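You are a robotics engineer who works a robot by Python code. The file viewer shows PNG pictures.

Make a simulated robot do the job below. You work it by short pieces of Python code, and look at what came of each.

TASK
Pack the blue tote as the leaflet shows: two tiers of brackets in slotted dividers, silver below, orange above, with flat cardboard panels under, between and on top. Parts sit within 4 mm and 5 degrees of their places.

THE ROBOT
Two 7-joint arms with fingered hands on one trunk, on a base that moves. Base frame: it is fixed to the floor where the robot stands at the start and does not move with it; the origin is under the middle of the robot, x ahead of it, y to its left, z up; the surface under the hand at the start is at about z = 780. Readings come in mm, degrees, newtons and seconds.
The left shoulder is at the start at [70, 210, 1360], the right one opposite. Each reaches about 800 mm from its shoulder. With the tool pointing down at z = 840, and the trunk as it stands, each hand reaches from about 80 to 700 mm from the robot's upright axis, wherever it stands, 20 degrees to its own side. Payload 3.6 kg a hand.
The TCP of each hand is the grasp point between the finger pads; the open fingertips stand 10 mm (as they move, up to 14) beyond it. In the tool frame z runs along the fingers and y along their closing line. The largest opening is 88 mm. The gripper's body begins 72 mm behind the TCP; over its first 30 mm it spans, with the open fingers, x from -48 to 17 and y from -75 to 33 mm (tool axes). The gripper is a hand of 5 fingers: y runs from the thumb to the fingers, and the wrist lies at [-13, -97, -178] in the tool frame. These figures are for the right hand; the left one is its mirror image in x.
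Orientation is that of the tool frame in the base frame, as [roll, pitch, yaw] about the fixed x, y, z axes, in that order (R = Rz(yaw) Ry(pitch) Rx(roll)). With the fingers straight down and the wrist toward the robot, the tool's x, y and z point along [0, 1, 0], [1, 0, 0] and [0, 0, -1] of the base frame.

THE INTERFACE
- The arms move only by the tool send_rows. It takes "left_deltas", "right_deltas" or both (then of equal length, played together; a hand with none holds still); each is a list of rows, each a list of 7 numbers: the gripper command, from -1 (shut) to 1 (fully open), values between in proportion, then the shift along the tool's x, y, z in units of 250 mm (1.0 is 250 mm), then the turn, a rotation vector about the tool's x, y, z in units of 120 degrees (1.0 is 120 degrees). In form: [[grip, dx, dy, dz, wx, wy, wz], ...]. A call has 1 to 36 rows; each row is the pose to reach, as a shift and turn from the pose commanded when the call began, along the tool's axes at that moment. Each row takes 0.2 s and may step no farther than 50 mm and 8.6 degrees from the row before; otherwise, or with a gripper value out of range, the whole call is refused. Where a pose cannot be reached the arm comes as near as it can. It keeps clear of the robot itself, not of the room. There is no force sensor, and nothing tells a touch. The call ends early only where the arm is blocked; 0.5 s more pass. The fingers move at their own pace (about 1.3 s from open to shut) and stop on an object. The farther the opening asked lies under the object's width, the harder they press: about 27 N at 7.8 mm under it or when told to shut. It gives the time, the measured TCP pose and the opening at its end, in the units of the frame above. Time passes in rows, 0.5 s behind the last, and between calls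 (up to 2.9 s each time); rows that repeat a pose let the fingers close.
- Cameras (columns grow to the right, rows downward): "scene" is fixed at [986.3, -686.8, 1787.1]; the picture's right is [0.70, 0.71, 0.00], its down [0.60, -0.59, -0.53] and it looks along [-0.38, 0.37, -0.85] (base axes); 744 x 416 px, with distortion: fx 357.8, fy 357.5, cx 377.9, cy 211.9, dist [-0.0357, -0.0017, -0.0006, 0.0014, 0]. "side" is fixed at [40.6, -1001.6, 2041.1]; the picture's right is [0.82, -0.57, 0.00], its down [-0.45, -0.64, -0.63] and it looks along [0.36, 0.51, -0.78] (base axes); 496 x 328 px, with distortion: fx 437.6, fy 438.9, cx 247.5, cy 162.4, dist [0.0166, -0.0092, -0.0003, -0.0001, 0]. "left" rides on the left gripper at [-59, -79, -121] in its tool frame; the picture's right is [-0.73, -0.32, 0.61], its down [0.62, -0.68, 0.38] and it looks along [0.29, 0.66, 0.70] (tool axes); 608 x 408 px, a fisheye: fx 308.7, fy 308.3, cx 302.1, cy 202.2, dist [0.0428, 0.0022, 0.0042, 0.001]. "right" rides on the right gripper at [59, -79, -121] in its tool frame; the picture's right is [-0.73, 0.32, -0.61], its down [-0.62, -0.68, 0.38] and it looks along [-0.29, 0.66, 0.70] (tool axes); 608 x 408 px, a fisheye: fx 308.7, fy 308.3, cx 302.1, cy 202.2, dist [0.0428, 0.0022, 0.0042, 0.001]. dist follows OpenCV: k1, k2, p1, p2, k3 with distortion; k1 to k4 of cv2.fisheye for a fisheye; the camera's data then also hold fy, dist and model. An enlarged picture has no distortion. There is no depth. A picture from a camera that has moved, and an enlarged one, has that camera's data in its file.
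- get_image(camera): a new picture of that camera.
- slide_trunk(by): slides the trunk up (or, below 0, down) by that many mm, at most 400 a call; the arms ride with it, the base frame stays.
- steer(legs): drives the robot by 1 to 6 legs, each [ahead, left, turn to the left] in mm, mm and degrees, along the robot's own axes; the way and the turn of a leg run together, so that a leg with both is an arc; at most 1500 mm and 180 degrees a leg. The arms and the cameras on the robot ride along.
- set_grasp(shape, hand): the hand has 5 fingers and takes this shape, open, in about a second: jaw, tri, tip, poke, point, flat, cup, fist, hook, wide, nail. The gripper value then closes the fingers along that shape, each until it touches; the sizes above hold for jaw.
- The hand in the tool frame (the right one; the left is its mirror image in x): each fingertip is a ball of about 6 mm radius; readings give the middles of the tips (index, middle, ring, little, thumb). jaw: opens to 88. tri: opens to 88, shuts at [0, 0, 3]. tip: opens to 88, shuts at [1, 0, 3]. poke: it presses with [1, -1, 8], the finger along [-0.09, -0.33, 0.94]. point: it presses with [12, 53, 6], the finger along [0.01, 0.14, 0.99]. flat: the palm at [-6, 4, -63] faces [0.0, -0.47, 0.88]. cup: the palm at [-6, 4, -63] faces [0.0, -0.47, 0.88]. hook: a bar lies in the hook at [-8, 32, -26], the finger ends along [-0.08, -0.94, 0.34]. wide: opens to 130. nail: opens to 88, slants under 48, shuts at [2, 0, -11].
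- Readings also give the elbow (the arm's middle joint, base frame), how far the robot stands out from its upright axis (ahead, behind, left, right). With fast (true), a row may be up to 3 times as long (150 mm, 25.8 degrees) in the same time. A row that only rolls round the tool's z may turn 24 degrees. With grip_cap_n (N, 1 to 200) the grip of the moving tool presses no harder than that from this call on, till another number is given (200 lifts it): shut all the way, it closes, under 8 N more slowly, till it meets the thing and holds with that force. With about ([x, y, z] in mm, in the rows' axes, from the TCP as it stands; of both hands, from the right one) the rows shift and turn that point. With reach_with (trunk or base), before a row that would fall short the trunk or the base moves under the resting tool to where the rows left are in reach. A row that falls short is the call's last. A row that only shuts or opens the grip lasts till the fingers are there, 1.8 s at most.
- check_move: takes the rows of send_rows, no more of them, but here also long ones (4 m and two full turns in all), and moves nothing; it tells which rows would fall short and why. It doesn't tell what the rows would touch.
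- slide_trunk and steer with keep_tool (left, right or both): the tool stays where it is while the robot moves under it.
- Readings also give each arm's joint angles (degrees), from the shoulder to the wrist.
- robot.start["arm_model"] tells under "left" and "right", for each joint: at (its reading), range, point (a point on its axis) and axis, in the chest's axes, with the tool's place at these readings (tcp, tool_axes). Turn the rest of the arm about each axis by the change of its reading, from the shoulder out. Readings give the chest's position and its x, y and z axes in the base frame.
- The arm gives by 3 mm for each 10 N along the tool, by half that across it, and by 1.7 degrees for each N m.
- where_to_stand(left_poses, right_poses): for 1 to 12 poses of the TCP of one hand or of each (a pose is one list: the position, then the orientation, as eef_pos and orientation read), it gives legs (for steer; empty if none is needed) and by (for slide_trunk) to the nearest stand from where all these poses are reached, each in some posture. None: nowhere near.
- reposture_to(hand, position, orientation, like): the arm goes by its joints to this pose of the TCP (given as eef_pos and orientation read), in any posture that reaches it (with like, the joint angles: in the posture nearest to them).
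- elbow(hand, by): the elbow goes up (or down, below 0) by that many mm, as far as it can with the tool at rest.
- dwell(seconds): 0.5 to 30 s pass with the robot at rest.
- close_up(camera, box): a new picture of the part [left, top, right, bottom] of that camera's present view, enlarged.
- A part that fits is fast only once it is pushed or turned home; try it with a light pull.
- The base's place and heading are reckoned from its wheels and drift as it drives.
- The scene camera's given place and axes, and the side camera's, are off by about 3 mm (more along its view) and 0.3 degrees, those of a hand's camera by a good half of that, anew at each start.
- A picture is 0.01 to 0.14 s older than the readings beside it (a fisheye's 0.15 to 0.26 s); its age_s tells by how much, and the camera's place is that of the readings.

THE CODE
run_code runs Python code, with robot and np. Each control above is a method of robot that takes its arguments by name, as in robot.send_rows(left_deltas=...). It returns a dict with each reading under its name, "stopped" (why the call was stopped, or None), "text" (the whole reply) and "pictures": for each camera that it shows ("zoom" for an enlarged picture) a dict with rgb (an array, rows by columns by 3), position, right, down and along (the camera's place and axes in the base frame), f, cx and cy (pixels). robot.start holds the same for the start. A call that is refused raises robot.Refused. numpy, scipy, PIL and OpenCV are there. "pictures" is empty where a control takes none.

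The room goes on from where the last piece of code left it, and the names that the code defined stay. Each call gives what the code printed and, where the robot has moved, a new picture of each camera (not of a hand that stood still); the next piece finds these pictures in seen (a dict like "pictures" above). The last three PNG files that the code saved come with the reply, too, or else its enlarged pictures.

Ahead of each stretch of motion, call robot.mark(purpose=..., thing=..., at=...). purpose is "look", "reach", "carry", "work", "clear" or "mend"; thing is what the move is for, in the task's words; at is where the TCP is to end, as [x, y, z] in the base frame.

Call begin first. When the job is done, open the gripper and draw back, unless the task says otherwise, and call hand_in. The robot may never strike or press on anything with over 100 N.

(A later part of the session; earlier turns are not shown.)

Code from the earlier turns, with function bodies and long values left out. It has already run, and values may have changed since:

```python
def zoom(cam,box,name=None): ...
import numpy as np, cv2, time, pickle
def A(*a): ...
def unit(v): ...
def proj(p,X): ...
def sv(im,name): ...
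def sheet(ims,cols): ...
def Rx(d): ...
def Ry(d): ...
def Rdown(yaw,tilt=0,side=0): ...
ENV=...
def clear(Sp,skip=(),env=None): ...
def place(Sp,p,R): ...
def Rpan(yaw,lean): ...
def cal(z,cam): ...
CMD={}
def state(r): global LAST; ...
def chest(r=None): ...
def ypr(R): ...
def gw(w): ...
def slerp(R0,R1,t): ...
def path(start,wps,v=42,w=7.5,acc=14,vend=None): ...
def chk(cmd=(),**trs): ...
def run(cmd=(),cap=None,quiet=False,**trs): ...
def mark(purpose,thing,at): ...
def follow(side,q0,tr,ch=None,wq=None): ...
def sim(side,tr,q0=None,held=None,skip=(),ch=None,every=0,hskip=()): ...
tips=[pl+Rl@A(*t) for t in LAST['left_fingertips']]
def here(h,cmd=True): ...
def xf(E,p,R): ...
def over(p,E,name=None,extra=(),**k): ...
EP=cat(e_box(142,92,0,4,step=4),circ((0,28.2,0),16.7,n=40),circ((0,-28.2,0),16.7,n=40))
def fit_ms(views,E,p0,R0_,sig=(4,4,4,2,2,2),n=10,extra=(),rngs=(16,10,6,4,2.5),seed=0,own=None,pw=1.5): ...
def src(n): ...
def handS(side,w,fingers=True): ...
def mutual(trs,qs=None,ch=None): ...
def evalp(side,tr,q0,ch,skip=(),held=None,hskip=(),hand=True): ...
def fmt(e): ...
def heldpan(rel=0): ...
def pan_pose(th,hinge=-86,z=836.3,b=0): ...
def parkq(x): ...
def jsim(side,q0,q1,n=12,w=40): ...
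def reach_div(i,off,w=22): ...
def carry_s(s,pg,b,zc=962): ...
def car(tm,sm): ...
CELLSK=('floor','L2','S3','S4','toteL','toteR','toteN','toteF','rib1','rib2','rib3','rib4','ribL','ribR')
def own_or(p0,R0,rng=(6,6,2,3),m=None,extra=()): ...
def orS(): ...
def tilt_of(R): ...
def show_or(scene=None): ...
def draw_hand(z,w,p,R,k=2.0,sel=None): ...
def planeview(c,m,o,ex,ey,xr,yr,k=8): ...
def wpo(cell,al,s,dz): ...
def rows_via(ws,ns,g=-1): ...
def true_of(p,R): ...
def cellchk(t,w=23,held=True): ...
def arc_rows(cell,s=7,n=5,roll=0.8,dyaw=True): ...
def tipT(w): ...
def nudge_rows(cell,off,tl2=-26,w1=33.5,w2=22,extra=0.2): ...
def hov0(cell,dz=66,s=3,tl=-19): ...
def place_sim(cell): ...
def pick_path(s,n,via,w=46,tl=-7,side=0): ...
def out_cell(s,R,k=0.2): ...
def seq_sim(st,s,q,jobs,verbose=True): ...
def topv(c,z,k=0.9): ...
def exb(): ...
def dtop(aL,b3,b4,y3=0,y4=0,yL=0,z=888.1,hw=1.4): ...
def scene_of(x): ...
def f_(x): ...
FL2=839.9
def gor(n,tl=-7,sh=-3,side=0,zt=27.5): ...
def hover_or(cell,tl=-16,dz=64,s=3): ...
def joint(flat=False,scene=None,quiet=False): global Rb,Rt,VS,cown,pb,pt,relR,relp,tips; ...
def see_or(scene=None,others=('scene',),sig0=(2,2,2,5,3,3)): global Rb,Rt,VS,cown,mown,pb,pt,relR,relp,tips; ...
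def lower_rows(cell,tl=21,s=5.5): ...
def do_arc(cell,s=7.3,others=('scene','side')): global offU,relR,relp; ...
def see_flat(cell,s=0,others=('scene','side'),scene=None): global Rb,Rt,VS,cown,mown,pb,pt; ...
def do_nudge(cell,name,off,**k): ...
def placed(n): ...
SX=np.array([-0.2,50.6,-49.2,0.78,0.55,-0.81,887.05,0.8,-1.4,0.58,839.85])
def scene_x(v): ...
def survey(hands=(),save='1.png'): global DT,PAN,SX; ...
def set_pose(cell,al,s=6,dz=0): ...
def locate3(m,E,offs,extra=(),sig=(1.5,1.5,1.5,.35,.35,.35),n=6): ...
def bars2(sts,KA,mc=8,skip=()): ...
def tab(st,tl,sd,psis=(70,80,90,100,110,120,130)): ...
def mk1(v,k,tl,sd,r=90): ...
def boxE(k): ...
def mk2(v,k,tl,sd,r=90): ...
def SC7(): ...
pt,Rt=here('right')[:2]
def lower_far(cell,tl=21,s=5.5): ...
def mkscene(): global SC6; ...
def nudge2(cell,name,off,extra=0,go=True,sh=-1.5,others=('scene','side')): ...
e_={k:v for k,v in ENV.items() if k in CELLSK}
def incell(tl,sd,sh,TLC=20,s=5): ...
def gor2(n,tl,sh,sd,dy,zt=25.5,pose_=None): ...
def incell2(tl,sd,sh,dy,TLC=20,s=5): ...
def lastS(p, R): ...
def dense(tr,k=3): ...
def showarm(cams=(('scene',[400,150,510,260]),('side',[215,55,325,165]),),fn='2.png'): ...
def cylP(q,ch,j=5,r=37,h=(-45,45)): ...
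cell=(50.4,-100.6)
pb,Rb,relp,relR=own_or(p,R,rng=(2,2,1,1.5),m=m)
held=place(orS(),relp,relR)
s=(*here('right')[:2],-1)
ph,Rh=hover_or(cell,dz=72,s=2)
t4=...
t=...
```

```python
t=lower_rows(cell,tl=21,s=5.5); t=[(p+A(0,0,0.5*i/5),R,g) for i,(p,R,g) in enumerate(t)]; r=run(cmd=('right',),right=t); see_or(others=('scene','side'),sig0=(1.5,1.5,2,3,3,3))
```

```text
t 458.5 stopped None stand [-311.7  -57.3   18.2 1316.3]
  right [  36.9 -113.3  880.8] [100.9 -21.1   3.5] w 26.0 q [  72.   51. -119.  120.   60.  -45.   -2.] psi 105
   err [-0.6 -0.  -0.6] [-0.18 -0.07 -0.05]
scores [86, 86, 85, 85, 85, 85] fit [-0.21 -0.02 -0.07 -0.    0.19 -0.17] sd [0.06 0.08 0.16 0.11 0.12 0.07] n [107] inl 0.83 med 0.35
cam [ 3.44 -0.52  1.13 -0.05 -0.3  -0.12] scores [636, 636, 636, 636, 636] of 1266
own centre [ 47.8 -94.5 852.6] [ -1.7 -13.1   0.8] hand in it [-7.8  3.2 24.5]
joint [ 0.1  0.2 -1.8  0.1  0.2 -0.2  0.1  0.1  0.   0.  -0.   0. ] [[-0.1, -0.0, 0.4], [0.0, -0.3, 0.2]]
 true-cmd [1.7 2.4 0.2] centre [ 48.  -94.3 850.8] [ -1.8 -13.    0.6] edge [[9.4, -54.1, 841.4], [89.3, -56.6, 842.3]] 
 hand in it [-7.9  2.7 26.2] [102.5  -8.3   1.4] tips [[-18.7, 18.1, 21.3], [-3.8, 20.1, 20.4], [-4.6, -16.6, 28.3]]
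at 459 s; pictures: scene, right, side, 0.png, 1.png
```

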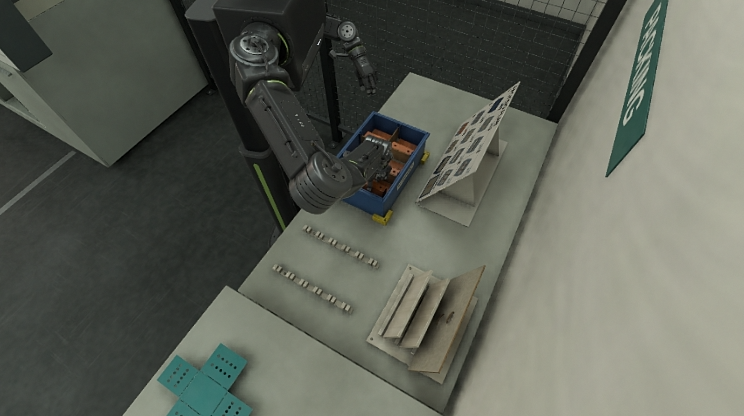

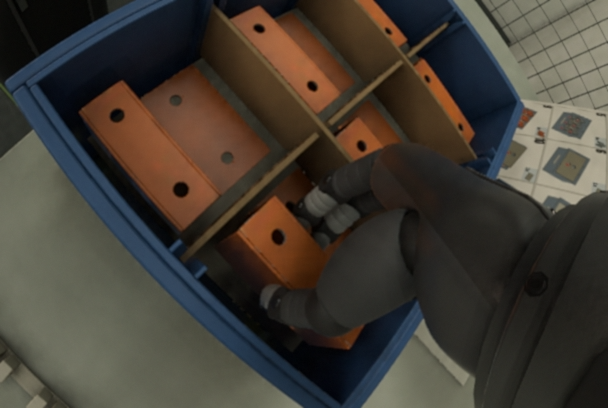

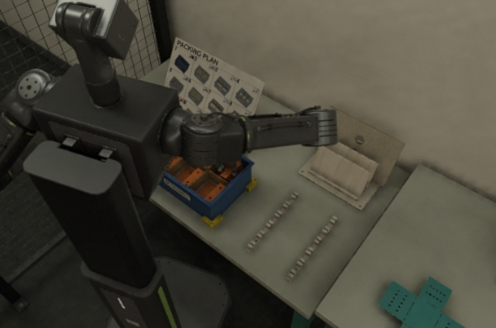

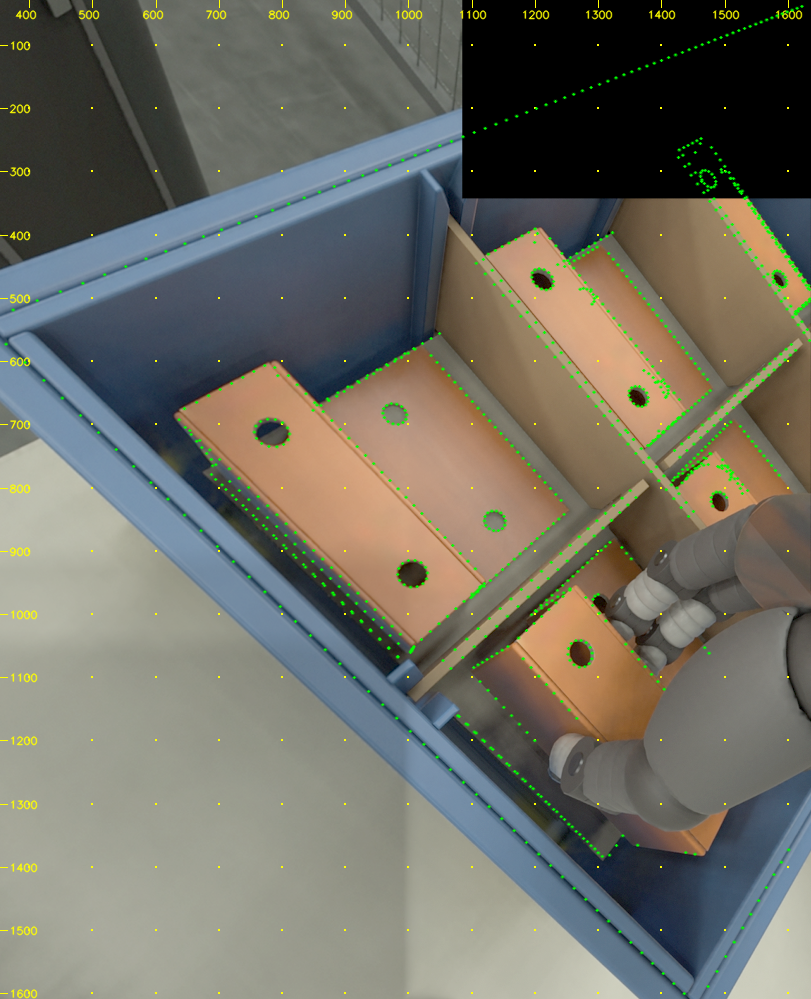

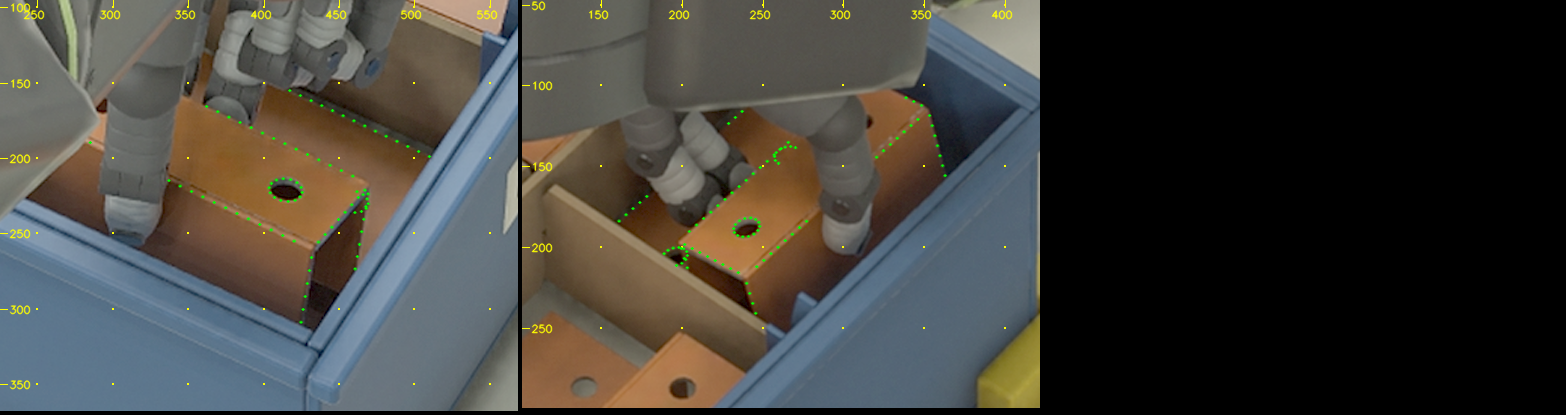

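```python
t=arc_rows(cell,6.0); e={k:v for k,v in ENV.items() if k in CELLSK}; cl=[clear(place(handS('right',26),*true_of(p,R)),env=e) for p,R,g in t]; print(cl); assert min(cl)[0]>1
do_arc(cell,s=6.0,others=('scene','side'))
```

```text
[(5.5, 'S4'), (7.5, 'S4'), (9.7, 'S4'), (7.9, 'toteR'), (6.6, 'floor'), (5.3, 'floor')]
[[40.8, -112.8, 880.5], [40.8, -115.6, 874.6], [40.8, -117.8, 870.4], [40.8, -119.6, 866.3], [40.8, -120.8, 863.5], [40.8, -121.3, 862.2]] [103.1 -20.7   4.2]
hand [(5.8, 'S4'), (7.8, 'S4'), (9.9, 'S4'), (8.3, 'toteR'), (6.8, 'floor'), (5.5, 'floor')]
right 6 rows arm (108.8, 'toteR')@5 self (178.6, 'chest')@0 hand (9.9, 'floor')@5 held - short 0.0 psi [106, 106, 107, 107, 107, 107] end [  71.   50. -121.  115.   63.  -41.   -9.]
t 460.0 stopped None stand [-311.7  -57.3   18.2 1316.4]
  right [  40.4 -121.5  864.1] [103.2 -20.3   4.5] w 26.0 q [  71.   51. -120.  116.   62.  -42.   -8.] psi 108
   err [-0.3 -0.2  1.8] [0.33 0.34 0.07]
scores [74, 73, 72, 68, 67, 63] fit [-0.28 -0.24  0.41 -0.3   0.2  -0.12] sd [0.08 0.06 0.19 0.1  0.14 0.07] n [96] inl 0.78 med 0.38
cam [3.81 1.19 0.42 0.63 0.07 0.01] scores [509, 509, 509, 509, 509] of 1090
own centre [ 50.2 -96.9 840.5] [ 2.2 -0.7 -0.2] hand in it [-8.   4.9 22.5]
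joint [ 0.1  0.1 -0.3  0.1 -0.1  0.  -0.   0.1  0.1  0.   0.   0. ] [[0.1, -0.0, 0.2], [0.0, -0.4, 0.2]]
 true-cmd [2.3 3.2 0.9] centre [ 50.3 -96.8 840.3] [ 2.2 -0.6 -0. ] edge [[8.7, -58.4, 839.9], [88.7, -55.3, 839.8]] 
 hand in it [-8.   4.8 22.7] [101.1 -19.6   4.3] tips [[-18.3, 19.3, 14.8], [-3.3, 20.6, 13.5], [-4.8, -18.1, 27.3]]
at 460 s; pictures: scene, right, side, 0.png, 1.png
```

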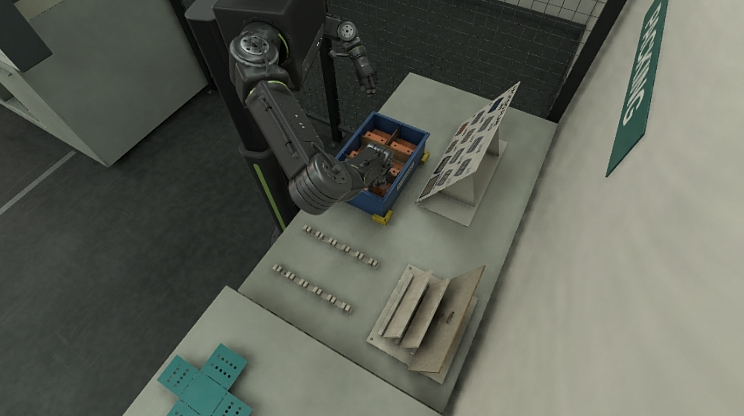

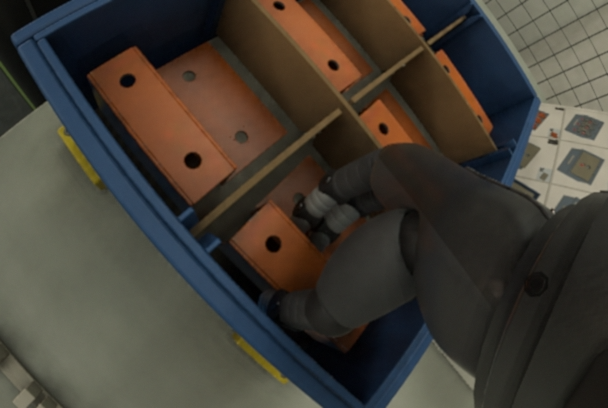

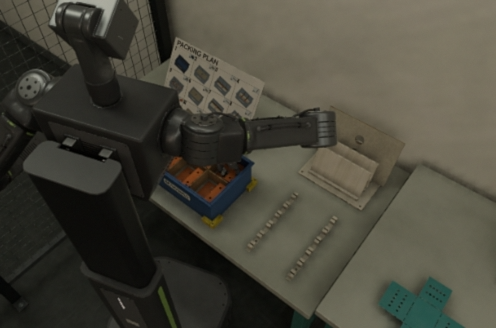

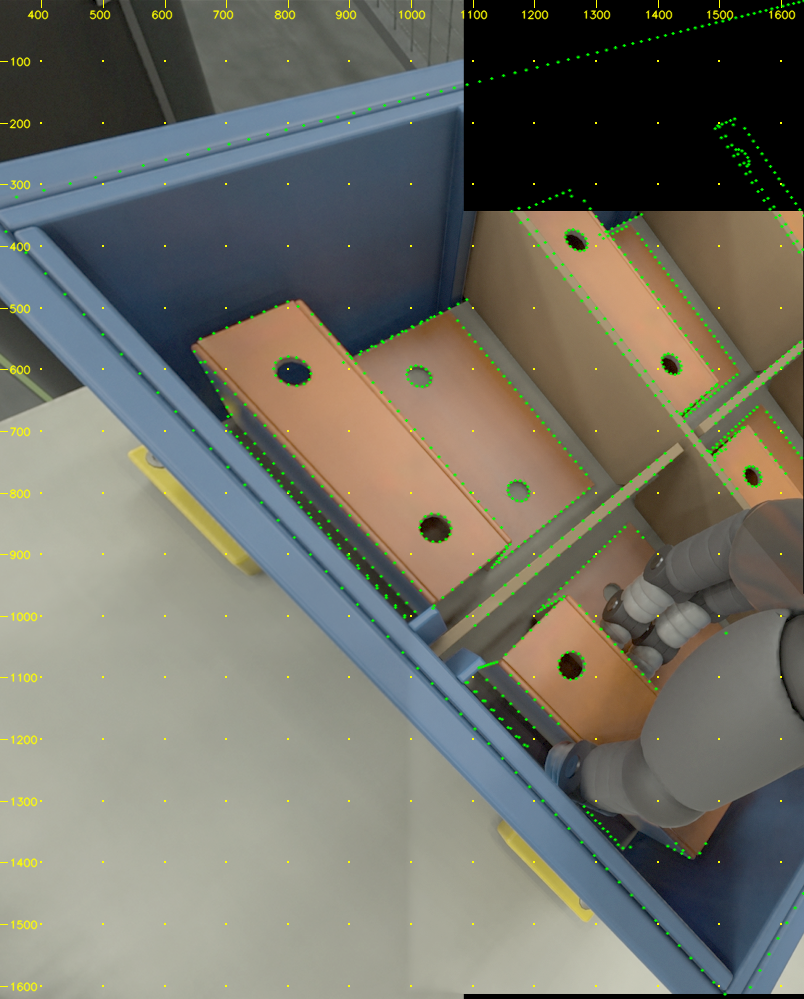

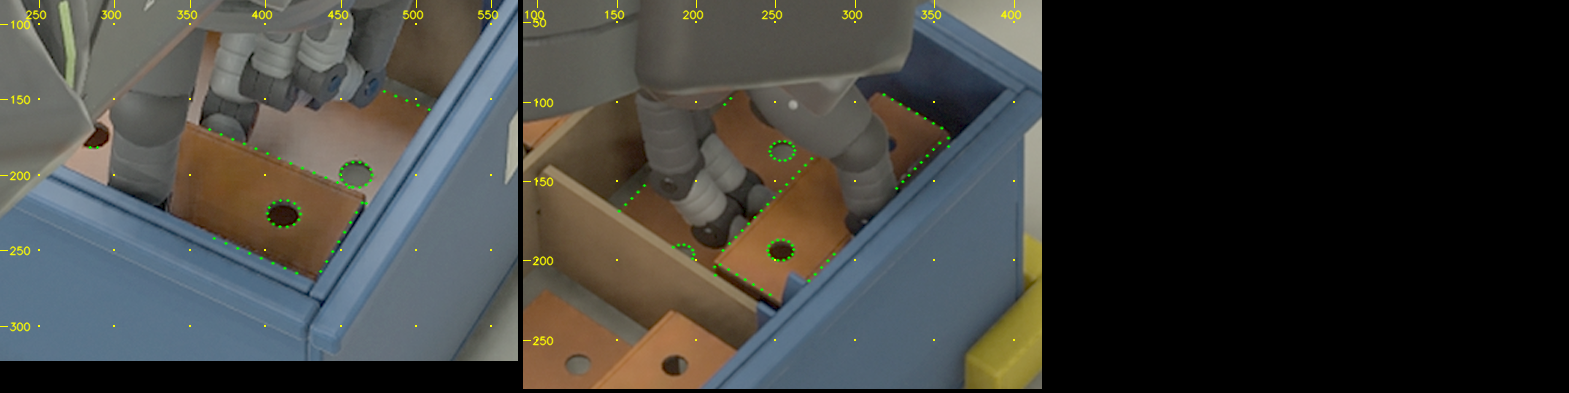

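```python
def nudge3(cell,off,tl2=-26,w1=34.5,w2=22,extra=0.0,sh=-1.0):
    dR=Rt@CMD['right'][1].T; bias=(tips[:2,1].mean()+tips[2,1])/2; th0=pb+Rb@tips[2]; R1=Rt; R2=Rdown(90,tl2); w0=LAST['right_width']; wm=(w0+w1)/2; ca=(pb+Rb@A(0,26,0))[0]+sh
    byth=lambda x,R,w:(x-R@tipT(w)[0]-off,dR.T@R,gw(w)); byfi=lambda x,R,w:(x-R@tipT(w)[1]-off,dR.T@R,gw(w))
    up=lambda z,k=0,dy=-0.8:A(th0[0]+(ca-th0[0])*k,th0[1]+dy,FL2+z); z0=th0[2]-FL2
    rows=[byth(up(z0,0,0),R1,wm),byth(up(z0+1),R1,w1),byth(up(z0+7,.3),slerp(R1,R2,0.35),w1),byth(up(40,.65),slerp(R1,R2,0.7),w1),byth(up(45.5,1),R2,w1)]
    f0=rows[-1][0]+off+R2@tipT(w1)[1]; yb=cell[1]-26+14+min(bias,0.6)+6-extra; f1=A(f0[0],yb,FL2+29); print('bias %.1f'%bias,'fingers',f0.round(1),f1.round(1))
    return rows+[byfi(f0+(f1-f0)*A(1,k,kz),R2,w) for k,kz,w in ((0.3,0.6,28),(0.65,1,w2),(0.9,1,w2),(1,1,w2))]
off=A(2.2,2.6,-0.6); t=nudge3(cell,off,extra=-0.6); print(CMD['right'][0])
for p,R,g in t: w=(g+1)*44; print(p.round(1),round(w,1),ypr(R).round(1),'thumb',(p+off+R@tipT(w)[0]).round(1),'fing',[(p+off+R@(tipT(w)[1]+A(x,0,0))).round(1).tolist() for x in (7,-7)],clear(place(handS('right',w),p+off,R),env=e))
sim('right',t); x=chk(right=t); print('ridge inner face b',[(pb+Rb@A(x_,14,0)).round(1).tolist() for x_ in (-20,0,10)])
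```

```text
bias 0.9 fingers [ 49.3 -98.6 864.2] [  49.3 -105.4  868.9]
[  40.77 -121.25  862.21]
[  40.1 -121.7  863.8] 30.2 [103.1 -20.7   4.2] thumb [  47.  -140.7  868.2] fing [[31.0, -102.4, 853.0], [44.7, -99.6, 852.1]] (4.0, 'toteR')
[  39.6 -120.6  864.1] 34.5 [103.1 -20.7   4.2] thumb [  47.  -141.5  869.2] fing [[30.1, -99.3, 852.5], [43.7, -96.5, 851.6]] (3.3, 'toteR')
[  42.1 -120.5  869.2] 34.5 [ 98.5 -22.9   2.8] thumb [  47.6 -141.5  875.2] fing [[34.2, -98.8, 856.7], [48.1, -97.0, 856.1]] (3.3, 'toteR')
[  44.7 -120.5  873.3] 34.5 [ 93.7 -24.9   1.1] thumb [  48.4 -141.5  880.1] fing [[38.6, -98.6, 859.9], [52.5, -97.8, 859.7]] (3.3, 'toteR')
[  47.1 -120.7  878.1] 34.5 [ 89.6 -26.5  -0.4] thumb [  49.1 -141.5  885.6] fing [[42.4, -98.6, 864.0], [56.4, -98.7, 864.1]] (3.3, 'toteR')
[  47.1 -119.8  879.5] 28.0 [ 89.6 -26.5  -0.4] thumb [  49.1 -137.7  885.5] fing [[42.4, -100.7, 866.8], [56.4, -100.7, 866.9]] (7.1, 'toteR')
[  47.1 -119.5  880.1] 22.0 [ 89.6 -26.5  -0.4] thumb [  49.1 -134.7  884.7] fing [[42.4, -103.1, 868.7], [56.4, -103.1, 868.8]] (8.2, 'toteF')
[  47.1 -121.2  880.1] 22.0 [ 89.6 -26.5  -0.4] thumb [  49.1 -136.4  884.7] fing [[42.4, -104.8, 868.7], [56.4, -104.8, 868.8]] (8.2, 'toteF')
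[  47.1 -121.9  880.1] 22.0 [ 89.6 -26.5  -0.4] thumb [  49.1 -137.1  884.7] fing [[42.4, -105.5, 868.7], [56.4, -105.5, 868.8]] (7.7, 'toteR')
right 9 rows arm (110.4, 'toteR')@0 self (166.3, 'chest')@6 hand (0.7, 'toteR')@1 held - short 0.0 psi [107, 107, 106, 104, 103, 103, 103, 103, 103] end [  71.   50. -117.  120.   52.  -52.   12.]
check(9 rows): every row is in reach
ridge inner face b [[30.7, -109.5, 840.4], [50.7, -108.8, 840.4], [60.7, -108.4, 840.4]]
at 460 s; pictures: scene, side
```

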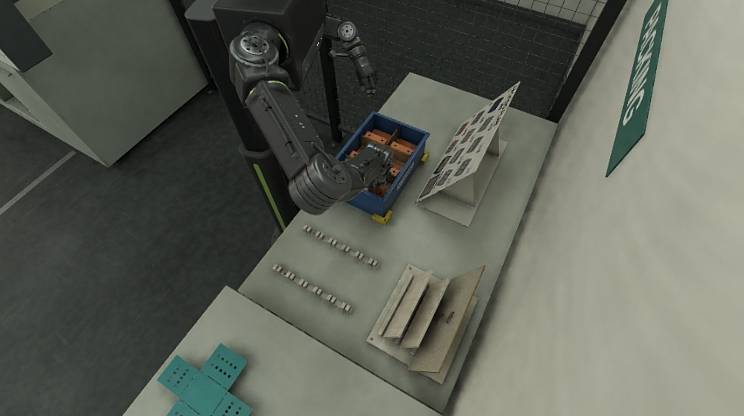

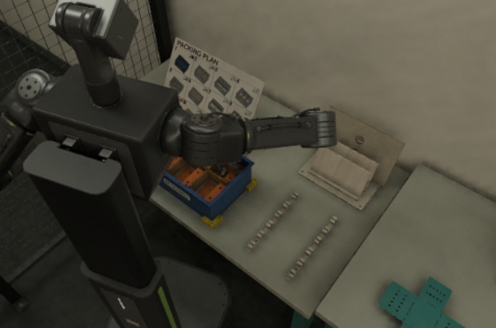

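```python
t=[(p+A(0,-0.6*(1<=i<=4),0),R,g) for i,(p,R,g) in enumerate(t)]; mark('work','sixth orange bracket, nudged to the middle of its cell',t[-1][0]); r=run(cmd=('right',),right=t); see_flat(cell)
```

```text
t 463.4 stopped None stand [-311.7  -57.3   18.2 1316.3]
  right [  47.5 -121.8  881. ] [ 89.6 -26.4  -0.3] w 20.9 q [  70.   50. -116.  120.   52.  -53.   12.] psi 103
   err [0.5 0.1 0.9] [ 0.08  0.09 -0.02]
cam [ 4.29  0.25  3.24  0.39 -0.11 -0.18] scores [531, 531, 531, 531, 530] of 1304
grid [86, 85, 85, 65]
  view right centre [  49.8 -100.4  840.6] [2. 0. 0.]
grid [56, 56, 56, 55]
  view scene centre [ 49.8 -99.9 840. ] [ 1.9 -0.1  0.1]
grid [50, 50, 49, 49]
  view side centre [  49.8 -100.3  840. ] [ 1.7 -0.   0.2]
joint [ 0.  -0.   0.6 -0.  -0.1  0.1 -0.   0.3  0.2  0.1 -0.   0.1] [[-0.1, 0.0, 0.1], [0.0, -0.3, 0.2]]
 true-cmd [ 3.5  3.8 -1.7] centre [  49.8 -100.3  840.5] [ 2.  -0.   0.1] edge [[8.4, -61.7, 840.4], [88.4, -58.9, 840.5]] 
 hand in it [ 0.2  8.2 37.9] [ 88.1 -26.2   0. ] tips [[-6.1, 22.4, 27.3], [9.4, 22.1, 26.9], [-0.6, -8.9, 42.7]]
OFF [-0.6  0.3] [ 2.  -0.   0.1]
at 463 s; pictures: scene, right, side, 0.png, 1.png
```

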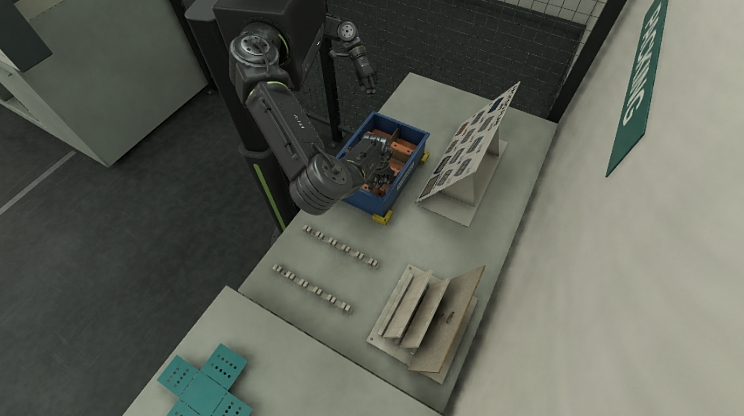

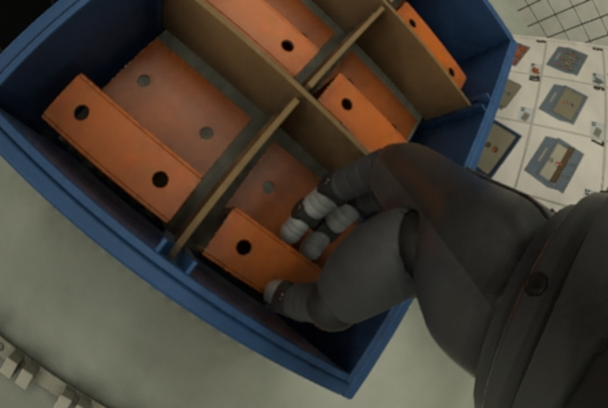

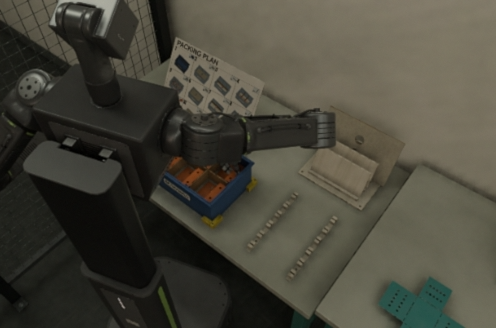

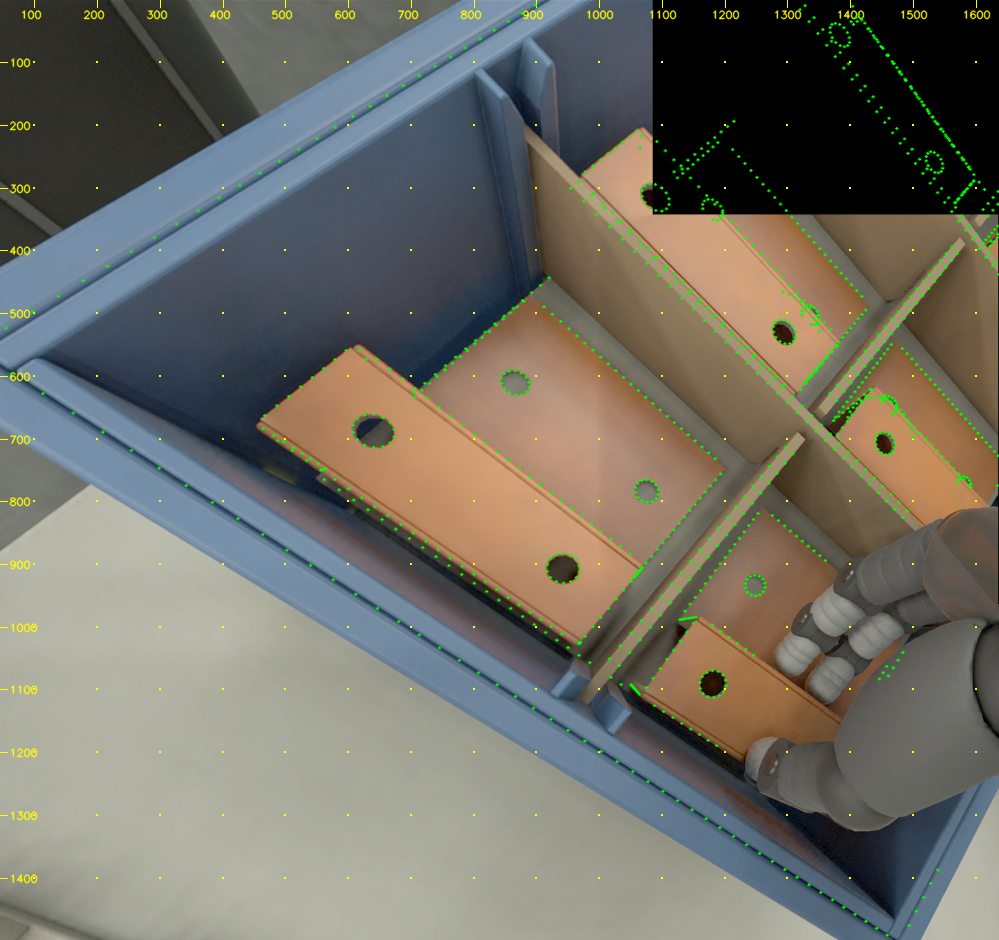

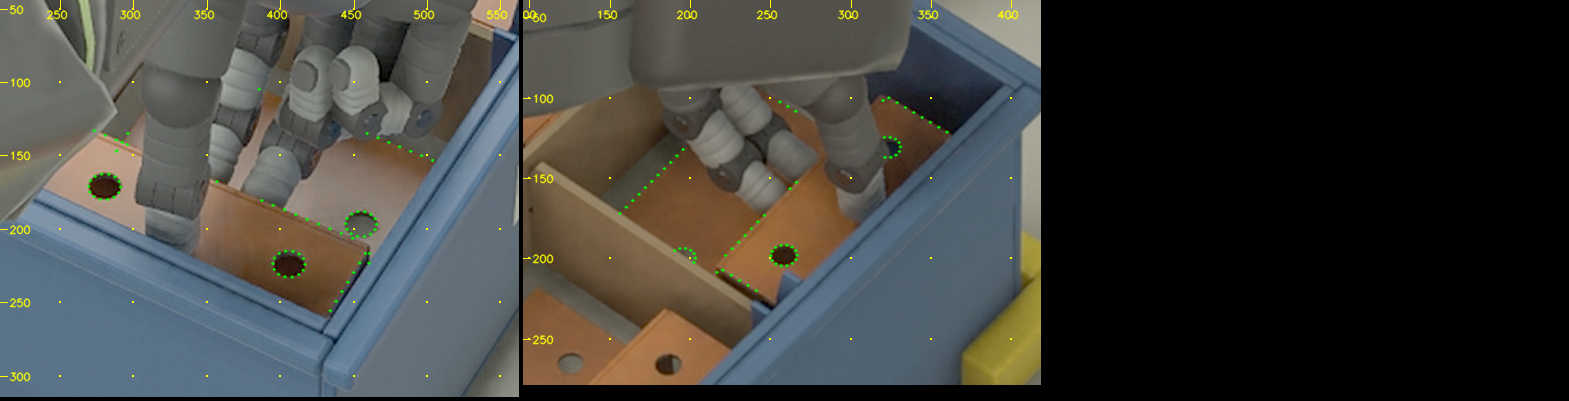

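```python
placed('oB'); mkscene()
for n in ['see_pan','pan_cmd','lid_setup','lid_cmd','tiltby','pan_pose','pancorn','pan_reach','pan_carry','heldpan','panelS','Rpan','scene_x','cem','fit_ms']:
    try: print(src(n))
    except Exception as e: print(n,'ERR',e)
print(ENV['pan3'],EP.shape,EP[:,:3].min(0),EP[:,:3].max(0)); print(FL2,SX)
```

```text
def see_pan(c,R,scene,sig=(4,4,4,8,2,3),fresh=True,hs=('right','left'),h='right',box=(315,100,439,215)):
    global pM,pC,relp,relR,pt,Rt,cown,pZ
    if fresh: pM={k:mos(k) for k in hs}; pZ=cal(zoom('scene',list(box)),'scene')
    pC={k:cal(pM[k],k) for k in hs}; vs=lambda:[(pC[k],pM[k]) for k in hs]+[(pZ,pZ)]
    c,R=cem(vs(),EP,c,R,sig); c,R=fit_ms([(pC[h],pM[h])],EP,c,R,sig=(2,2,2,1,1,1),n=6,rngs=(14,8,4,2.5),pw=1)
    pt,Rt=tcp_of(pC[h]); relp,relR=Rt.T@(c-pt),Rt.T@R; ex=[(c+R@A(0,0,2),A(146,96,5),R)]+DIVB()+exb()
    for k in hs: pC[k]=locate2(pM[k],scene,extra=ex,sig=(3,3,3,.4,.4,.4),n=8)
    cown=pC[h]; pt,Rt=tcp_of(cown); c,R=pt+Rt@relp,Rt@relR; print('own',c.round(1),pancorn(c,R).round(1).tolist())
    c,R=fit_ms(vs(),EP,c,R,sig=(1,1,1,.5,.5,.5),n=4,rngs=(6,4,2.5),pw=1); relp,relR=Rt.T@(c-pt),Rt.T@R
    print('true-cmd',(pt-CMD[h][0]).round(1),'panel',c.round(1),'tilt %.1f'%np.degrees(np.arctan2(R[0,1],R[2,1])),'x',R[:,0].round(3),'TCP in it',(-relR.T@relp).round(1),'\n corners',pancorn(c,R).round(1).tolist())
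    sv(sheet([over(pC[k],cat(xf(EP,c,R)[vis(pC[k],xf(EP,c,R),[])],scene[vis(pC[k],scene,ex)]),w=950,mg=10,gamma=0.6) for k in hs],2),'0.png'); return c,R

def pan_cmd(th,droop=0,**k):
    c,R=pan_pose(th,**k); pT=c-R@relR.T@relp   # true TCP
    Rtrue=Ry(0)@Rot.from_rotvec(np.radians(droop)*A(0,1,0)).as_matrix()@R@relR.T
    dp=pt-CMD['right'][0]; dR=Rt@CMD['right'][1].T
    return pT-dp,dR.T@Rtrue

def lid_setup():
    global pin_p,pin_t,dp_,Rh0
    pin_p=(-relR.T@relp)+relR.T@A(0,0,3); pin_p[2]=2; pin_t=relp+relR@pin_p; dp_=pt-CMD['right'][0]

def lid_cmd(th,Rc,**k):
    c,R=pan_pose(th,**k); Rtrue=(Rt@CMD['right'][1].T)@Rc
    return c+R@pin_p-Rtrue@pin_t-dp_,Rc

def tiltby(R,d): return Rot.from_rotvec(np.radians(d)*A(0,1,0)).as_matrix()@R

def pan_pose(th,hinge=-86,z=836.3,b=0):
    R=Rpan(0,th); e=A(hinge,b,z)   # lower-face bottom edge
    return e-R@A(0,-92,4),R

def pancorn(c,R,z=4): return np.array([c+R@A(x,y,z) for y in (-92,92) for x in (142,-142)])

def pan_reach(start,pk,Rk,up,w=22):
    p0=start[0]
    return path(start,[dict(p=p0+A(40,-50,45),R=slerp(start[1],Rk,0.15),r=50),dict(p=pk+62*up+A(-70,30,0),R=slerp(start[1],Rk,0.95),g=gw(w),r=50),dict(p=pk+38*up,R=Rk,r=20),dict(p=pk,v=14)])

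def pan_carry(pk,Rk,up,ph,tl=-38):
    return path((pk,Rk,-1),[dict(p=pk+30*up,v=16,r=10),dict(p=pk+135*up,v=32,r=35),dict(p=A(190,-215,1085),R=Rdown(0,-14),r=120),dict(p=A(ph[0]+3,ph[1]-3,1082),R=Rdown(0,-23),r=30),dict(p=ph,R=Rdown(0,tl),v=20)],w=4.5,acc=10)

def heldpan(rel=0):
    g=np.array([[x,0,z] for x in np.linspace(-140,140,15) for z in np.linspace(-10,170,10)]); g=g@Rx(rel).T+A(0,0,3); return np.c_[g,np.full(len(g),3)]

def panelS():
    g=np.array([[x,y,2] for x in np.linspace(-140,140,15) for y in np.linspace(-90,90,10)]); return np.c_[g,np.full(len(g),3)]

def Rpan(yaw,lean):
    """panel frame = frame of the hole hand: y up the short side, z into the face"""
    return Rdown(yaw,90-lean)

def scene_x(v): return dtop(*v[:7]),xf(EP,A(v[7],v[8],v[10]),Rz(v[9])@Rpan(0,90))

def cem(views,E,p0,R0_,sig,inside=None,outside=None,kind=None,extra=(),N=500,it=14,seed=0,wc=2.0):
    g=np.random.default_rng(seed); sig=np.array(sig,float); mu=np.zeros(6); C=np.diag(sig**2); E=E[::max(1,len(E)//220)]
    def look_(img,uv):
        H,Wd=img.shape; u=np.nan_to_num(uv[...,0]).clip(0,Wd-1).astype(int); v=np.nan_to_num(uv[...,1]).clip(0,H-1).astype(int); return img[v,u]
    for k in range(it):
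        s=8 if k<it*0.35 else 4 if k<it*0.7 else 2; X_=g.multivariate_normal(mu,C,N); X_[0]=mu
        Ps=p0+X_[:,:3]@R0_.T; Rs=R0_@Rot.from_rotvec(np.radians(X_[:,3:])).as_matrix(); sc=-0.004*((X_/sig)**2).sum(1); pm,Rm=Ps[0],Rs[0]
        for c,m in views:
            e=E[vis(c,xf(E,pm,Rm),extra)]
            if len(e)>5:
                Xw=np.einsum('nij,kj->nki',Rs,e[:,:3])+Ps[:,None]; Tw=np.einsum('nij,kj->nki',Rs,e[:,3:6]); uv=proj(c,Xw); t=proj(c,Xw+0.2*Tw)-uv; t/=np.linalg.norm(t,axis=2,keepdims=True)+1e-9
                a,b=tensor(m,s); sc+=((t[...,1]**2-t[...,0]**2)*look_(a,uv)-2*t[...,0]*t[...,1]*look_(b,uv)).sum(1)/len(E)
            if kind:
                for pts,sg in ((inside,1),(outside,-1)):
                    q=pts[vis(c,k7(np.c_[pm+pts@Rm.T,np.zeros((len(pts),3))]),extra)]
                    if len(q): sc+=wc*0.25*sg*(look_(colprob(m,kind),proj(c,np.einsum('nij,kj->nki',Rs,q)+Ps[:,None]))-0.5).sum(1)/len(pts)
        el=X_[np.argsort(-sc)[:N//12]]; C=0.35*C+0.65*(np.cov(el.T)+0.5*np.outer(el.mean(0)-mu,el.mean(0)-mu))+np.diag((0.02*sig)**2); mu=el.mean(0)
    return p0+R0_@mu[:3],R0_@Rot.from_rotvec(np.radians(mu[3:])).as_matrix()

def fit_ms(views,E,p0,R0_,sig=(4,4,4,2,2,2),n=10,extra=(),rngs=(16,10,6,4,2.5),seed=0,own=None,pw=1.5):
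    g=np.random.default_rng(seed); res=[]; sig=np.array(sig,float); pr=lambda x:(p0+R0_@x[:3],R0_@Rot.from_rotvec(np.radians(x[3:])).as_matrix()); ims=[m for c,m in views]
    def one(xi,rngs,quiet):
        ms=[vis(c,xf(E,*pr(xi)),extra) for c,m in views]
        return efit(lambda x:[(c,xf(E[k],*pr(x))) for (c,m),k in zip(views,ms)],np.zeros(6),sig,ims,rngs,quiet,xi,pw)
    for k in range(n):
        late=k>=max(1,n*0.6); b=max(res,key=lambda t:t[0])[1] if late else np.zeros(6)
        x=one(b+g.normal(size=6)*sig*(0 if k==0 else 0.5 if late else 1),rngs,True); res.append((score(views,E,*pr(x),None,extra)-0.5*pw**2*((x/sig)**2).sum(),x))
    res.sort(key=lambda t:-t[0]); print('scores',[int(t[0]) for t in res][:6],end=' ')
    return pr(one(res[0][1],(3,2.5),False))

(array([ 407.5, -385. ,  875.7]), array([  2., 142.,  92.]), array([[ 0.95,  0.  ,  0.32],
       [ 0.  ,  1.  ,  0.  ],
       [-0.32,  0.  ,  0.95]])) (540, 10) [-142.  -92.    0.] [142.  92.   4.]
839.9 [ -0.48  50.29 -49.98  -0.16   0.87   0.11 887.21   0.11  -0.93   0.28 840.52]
at 463 s; pictures: none, as the robot has not moved
```

```python
lean=18.8; Rp=Rpan(0,lean); up=Rp[:,1]; nrm=Rp[:,2]; topmid=A(435.4,-385,963.2)+2*nrm; pk=topmid-9.5*up; Rk=Rdown(0,-11); print(up,nrm,pk)
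def lid_path(tls,ths,hinges,z=887.3):
    o=[]
    for tl,th,hg in zip(tls,ths,hinges):
        c,R=pan_pose(th,hinge=hg,z=z,b=0); Rh=Rdown(0,tl); o.append((c+R@A(0,92-7,2)-Rh@A(0,0,3),Rh,-1))
    return o
s=here('right'); q0=A(*LAST['right_joint angles'])
for UPZ in (0,86):
    ch=(chest()[0]+A(0,0,UPZ),chest()[1]); s1=(s[0]+A(0,0,UPZ),s[1],s[2])
    t1=path(s1,([dict(p=s1[0]+A(0,3,22),v=16,r=10),dict(p=s1[0]+A(10,0,75),r=30)] if UPZ==0 else [])+[dict(p=pk+62*up+A(-90,50,0),R=slerp(s1[1],Rk,0.9),g=gw(22),r=60),dict(p=pk+32*up,R=Rk,r=20),dict(p=pk,v=14)])
    e1=evalp('right',t1,q0,ch,('pan3',)); print(UPZ,'reach',len(t1),fmt(e1))
    t2=path((pk,Rk,-1),[dict(p=pk+30*up,v=16,r=10),dict(p=pk+140*up,v=32,r=35),dict(p=A(190,-215,1094),R=Rdown(0,-13),r=120),dict(p=A(36,-2,1092),R=Rdown(0,-20))],w=4.5,acc=10)
    e2=evalp('right',t2,e1['q'],ch,('pan3',),held=heldpan(-8),hskip=('pan3',)); print('   carry',len(t2),fmt(e2))
    for TLE in (-45,-52,-60):
        L=lid_path((-26,-32,-38,-43,TLE*0.5-22,TLE,TLE),(32,40,50,60,68,75,80.5),[-91]*7); t3=path(t2[-1],[dict(p=p,R=R) for p,R,g in L],v=14); o=follow('right',e2['q'],t3,ch)
        print('   lid',TLE,fmt(evalp('right',t3,e2['q'],ch,('pan3',),hand=False)),'q6',[int(x[0][5]) for x in o[::3]],'hand',clear(place(handS('right',4),*L[-1][:2])),L[-1][0].round(0))
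```

```text
[0.32 0.   0.95] [ 0.95  0.   -0.32] [ 434.23 -385.    953.56]
0 reach 19 arm=(86.9, 'wall') self=155.6 hand=(1.4, 'oB') short=1.7 mg=13 jump=25 psi=105 q=[71, 40, -94, 15, 108, -46, -11]
   carry 22 arm=(64.9, 'wall') self=117.9 hand=(5.7, 'wall') held=(6.6, 'table') short=10.0 mg=7 jump=36 psi=117 q=[114, 26, -118, 134, 80, -72, 125]
   lid -45 arm=(115.3, 'fin1') self=108.9 short=0.0 mg=10 jump=6 psi=115 q=[87, 25, -125, 97, 92, -55, 87] q6 [-71, -68, -62, -58, -57, -54] hand (6.6, 'toteF') [ 85.   0. 921.]
   lid -52 arm=(92.0, 'leaf') self=108.9 short=0.0 mg=10 jump=6 psi=113 q=[84, 25, -122, 91, 101, -58, 77] q6 [-71, -68, -62, -58, -58, -57] hand (3.8, 'toteF') [ 86.   0. 920.]
   lid -60 arm=(63.9, 'leaf') self=108.9 short=0.0 mg=10 jump=8 psi=111 q=[81, 25, -119, 83, 110, -63, 67] q6 [-71, -68, -62, -58, -60, -63] hand (-0.6, 'toteF') [ 86.   0. 920.]
86 reach 17 arm=(106.9, 'wall') self=172.9 hand=(28.2, 'wall') short=19.6 mg=13 jump=31 psi=146 q=[69, 38, -134, 21, 149, -28, -14]
   carry 22 arm=(78.1, 'wall') self=118.5 hand=(5.7, 'wall') held=(6.6, 'table') short=19.5 mg=0 jump=24 psi=114 q=[100, 23, -124, 129, 63, -71, 131]
   lid -45 arm=(115.7, 'fin1') self=109.9 short=0.0 mg=10 jump=6 psi=115 q=[75, 20, -126, 83, 89, -49, 83] q6 [-70, -68, -58, -52, -50, -48] hand (6.6, 'toteF') [ 85.   0. 921.]
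   lid -52 arm=(92.5, 'leaf') self=109.9 short=0.0 mg=10 jump=6 psi=113 q=[73, 20, -122, 76, 99, -53, 71] q6 [-70, -68, -58, -52, -52, -52] hand (3.8, 'toteF') [ 86.   0. 920.]
   lid -60 arm=(65.0, 'leaf') self=109.9 short=0.0 mg=10 jump=10 psi=110 q=[69, 18, -119, 66, 109, -60, 59] q6 [-70, -68, -58, -52, -54, -59] hand (-0.6, 'toteF') [ 86.   0. 920.]
at 463 s; pictures: none, as the robot has not moved
```

```python
zs=cal(zoom('scene',[360,255,500,395]),'scene'); zd=cal(zoom('side',[290,95,410,215]),'side')
c3=A(435.4,-385,963.2)-92*up; E3=xf(EP,c3,Rp)
sv(over(zs,E3,w=1200,mg=400,gamma=0.6),'0.png'); sv(over(zd,E3,w=1000,mg=400,gamma=0.6),'1.png'); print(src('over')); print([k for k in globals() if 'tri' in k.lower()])
```

```text
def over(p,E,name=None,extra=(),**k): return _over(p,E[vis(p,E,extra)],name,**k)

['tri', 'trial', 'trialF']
at 463 s; pictures: 0.png, 1.png
```

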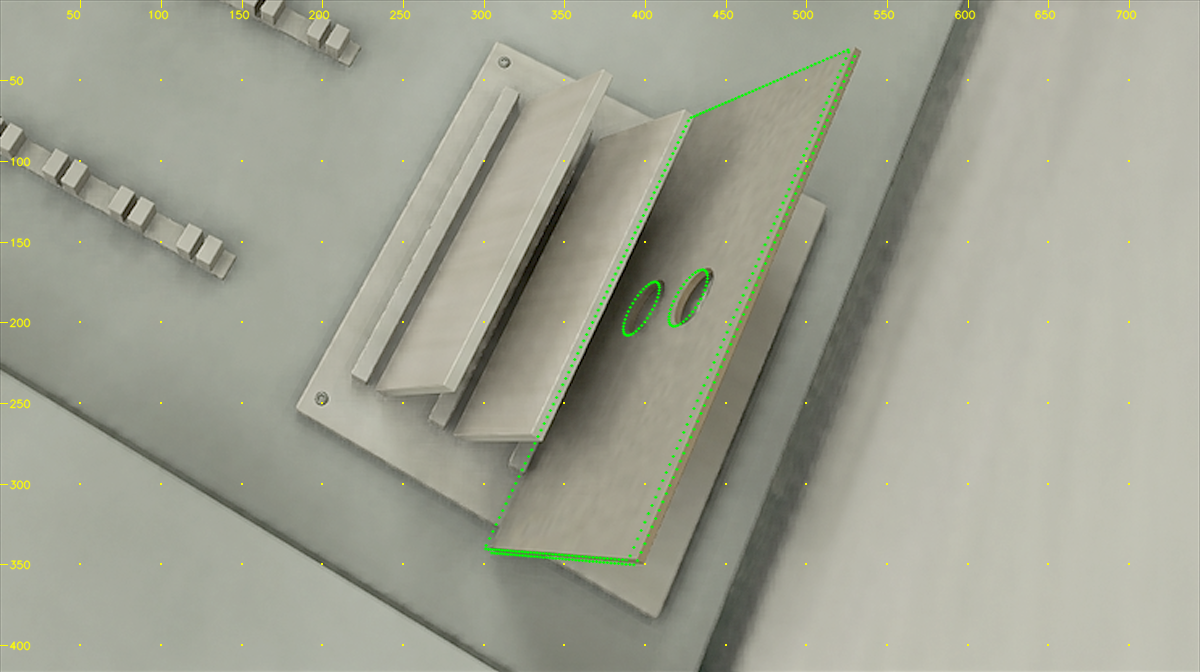

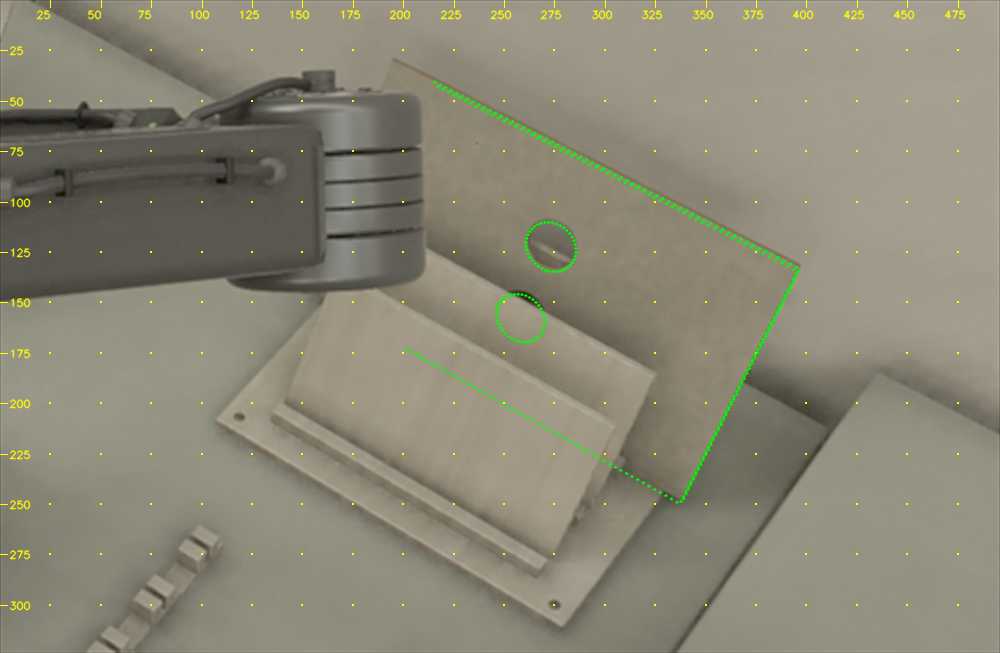

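```python
def ray(z,u,v): d=z['right']*(u-z['cx'])/z['f']+z['down']*(v-z['cy'])/z['f']+z['along']; return z['position'],unit(d)
def tri2(uv1,uv2):
    Ms=np.zeros((3,3)); bs=np.zeros(3); rs=[ray(zs,*uv1),ray(zd,*uv2)]
    for o,d in rs: M=np.eye(3)-np.outer(d,d); Ms+=M; bs+=M@o
    X=np.linalg.solve(Ms,bs); return X.round(1),round(np.linalg.norm(np.cross(X-rs[0][0],rs[0][1])),1)
print('check',proj(zs,A(435.4,-527,963.2)[None]),proj(zd,A(435.4,-527,963.2)[None]))
for nm,a_,b_ in (('panel top right',(396,347),(397,132)),('rest2 rear top',(337,273),(326,186)),('rest2 front top',(330,270),(323,190)),('rest1 rear top',(283,243),(305,211)),('base rear right',(407,383),(410,212)),('base front right',(185,252),(279,309)),('bar3',(322,289),(309,229))): print(nm,tri2(a_,b_))
o,d=ray(zs,430,71); X=tri2((337,273),(326,186))[0]; print('rest2 left end',(o+d*(X[2]-o[2])/d[2]).round(1))
```

```text
check [[389.08 346.81]] [[395.06 133.96]]
panel top right (array([ 439.8, -526.1,  963.5]), np.float64(1.3))
rest2 rear top (array([ 380.2, -483.2,  883.8]), np.float64(1.4))
rest2 front top (array([ 374.2, -483.1,  881.4]), np.float64(1.2))
rest1 rear top (array([ 330.4, -482.3,  881.7]), np.float64(0.5))
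base rear right (array([ 466.5, -548.6,  825.1]), np.float64(29.4))
base front right (array([ 250.1, -512.7,  787.4]), np.float64(0.9))
bar3 (array([ 374.5, -483.4,  799.9]), np.float64(1.6))
rest2 left end [ 378.1 -282.   883.8]
at 463 s; pictures: none, as the robot has not moved
```

```python
Rr=Ry(18.8); ENV['rest2']=(A(377,-383,882.5)-50*up,A(3.2,101,50),Rr); ENV['rest1']=(A(327,-383,882)-50*up,A(3.2,101,50),Rr); ENV['rest3']=(A(435.4,-383,963.2)-(184-50)*up+7.3*nrm,A(3.2,101,50),Rr)
exr=[ENV['rest2'],ENV['rest1']]; c3f,R3f=fit_ms([(zs,zs),(zd,zd)],EP,c3,Rp,sig=(2,2,2,.7,.4,.4),n=8,extra=exr,rngs=(8,5,3,2.5),pw=1)
print(c3f.round(1),'top mid',(c3f+R3f@A(0,92,2)).round(1),'lean',np.degrees(np.arctan2(R3f[0,1],R3f[2,1])).round(1),R3f[:,0].round(3)); sv(sheet([over(z,xf(EP,c3f,R3f),w=900,mg=30,extra=exr,gamma=0.6) for z in (zs,zd)],2),'0.png')
pk=c3f+R3f@A(0,92-9.5,2)+A(-1.5,0,0); ch=chest(); s=here('right')
def panelAt(p,R,rel): return place(heldpan(rel),p,R)
for tl in (-11,-8,-5):
    Rk=Rdown(0,tl); pre=pk+A(3,0,30)
    t1=path(s,[dict(p=s[0]+A(0,3,22),v=16,r=10),dict(p=s[0]+A(10,0,78),R=slerp(s[1],Rk,0.08),r=40),dict(p=pk+A(-80,45,62),R=slerp(s[1],Rk,0.9),g=gw(24),r=60),dict(p=pre,R=Rk,r=20),dict(p=pk,v=14)])
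    e1=evalp('right',t1[3:],follow('right',q0,t1[:3],ch)[-1][0],ch,('pan3',)); print(tl,'reach',len(t1),fmt(e1),chk(right=t1)['text'][:0])
    t2=path((pk,Rk,-1),[dict(p=pk+A(2,0,28),R=Rdown(0,tl+1.5),v=16,r=10),dict(p=pk+A(-12,0,132),R=Rdown(0,tl+8),v=32,r=25),dict(p=A(190,-215,1094),R=Rdown(0,-10),r=120),dict(p=A(36,-2,1092),R=Rdown(0,-20))],w=4.5,acc=10)
    e2=evalp('right',t2,e1['q'],ch,('pan3',),held=heldpan(-18.8-tl),hskip=('pan3','table')); print('   carry',len(t2),fmt(e2)); 
    for rel in (-18.8-tl,18.8+tl): hp=panelAt(pk,Rk,rel); print('   rel',rel,hp[-1].round(0))
```

```text
scores [566, 565, 565, 565, 564, 564] fit [ 1.65  1.84  1.67  0.29  0.16 -0.11] sd [0.1  0.17 0.11 0.07 0.04 0.07] n [366, 282] inl 0.93 med 0.28
[ 407.9 -383.3  877.3] top mid [ 439.9 -383.2  963.6] lean 19.1 [-0.  1. -0.]
check(18 rows): every row is in reach
-11 reach 18 arm=(89.3, 'wall') self=170.1 hand=(30.4, 'wall') short=1.6 mg=14 jump=21 psi=104 q=[71, 41, -93, 16, 106, -46, -10] 
   carry 21 arm=(92.1, 'wall') self=117.8 hand=(39.0, 'wall') held=(12.1, 'rest3') short=0.0 mg=0 jump=13 psi=108 q=[105, 29, -110, 134, 77, -81, 123]
   rel -7.800000000000001 [ 425. -243.  782.    3.]
   rel 7.800000000000001 [ 380. -243.  791.    3.]
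check(18 rows): every row is in reach
-8 reach 18 arm=(101.9, 'wall') self=169.2 hand=(31.5, 'wall') short=0.1 mg=16 jump=17 psi=105 q=[71, 47, -95, 29, 101, -41, -2] 
   carry 21 arm=(103.6, 'wall') self=117.8 hand=(40.4, 'wall') held=(21.1, 'rest3') short=0.0 mg=0 jump=12 psi=108 q=[105, 29, -110, 134, 77, -81, 123]
   rel -10.8 [ 443. -243.  782.    3.]
   rel 10.8 [ 380. -243.  791.    3.]
check(18 rows): every row is in reach
-5 reach 18 arm=(110.2, 'wall') self=168.3 hand=(32.7, 'wall') short=0.1 mg=15 jump=15 psi=107 q=[71, 51, -97, 37, 98, -36, 4] 
   carry 21 arm=(111.9, 'wall') self=117.8 hand=(41.6, 'wall') held=(28.2, 'rest3') short=0.0 mg=0 jump=11 psi=107 q=[105, 29, -110, 134, 77, -81, 123]
   rel -13.8 [ 461. -243.  784.    3.]
   rel 13.8 [ 380. -243.  791.    3.]
at 463 s; pictures: scene, side, 0.png
```

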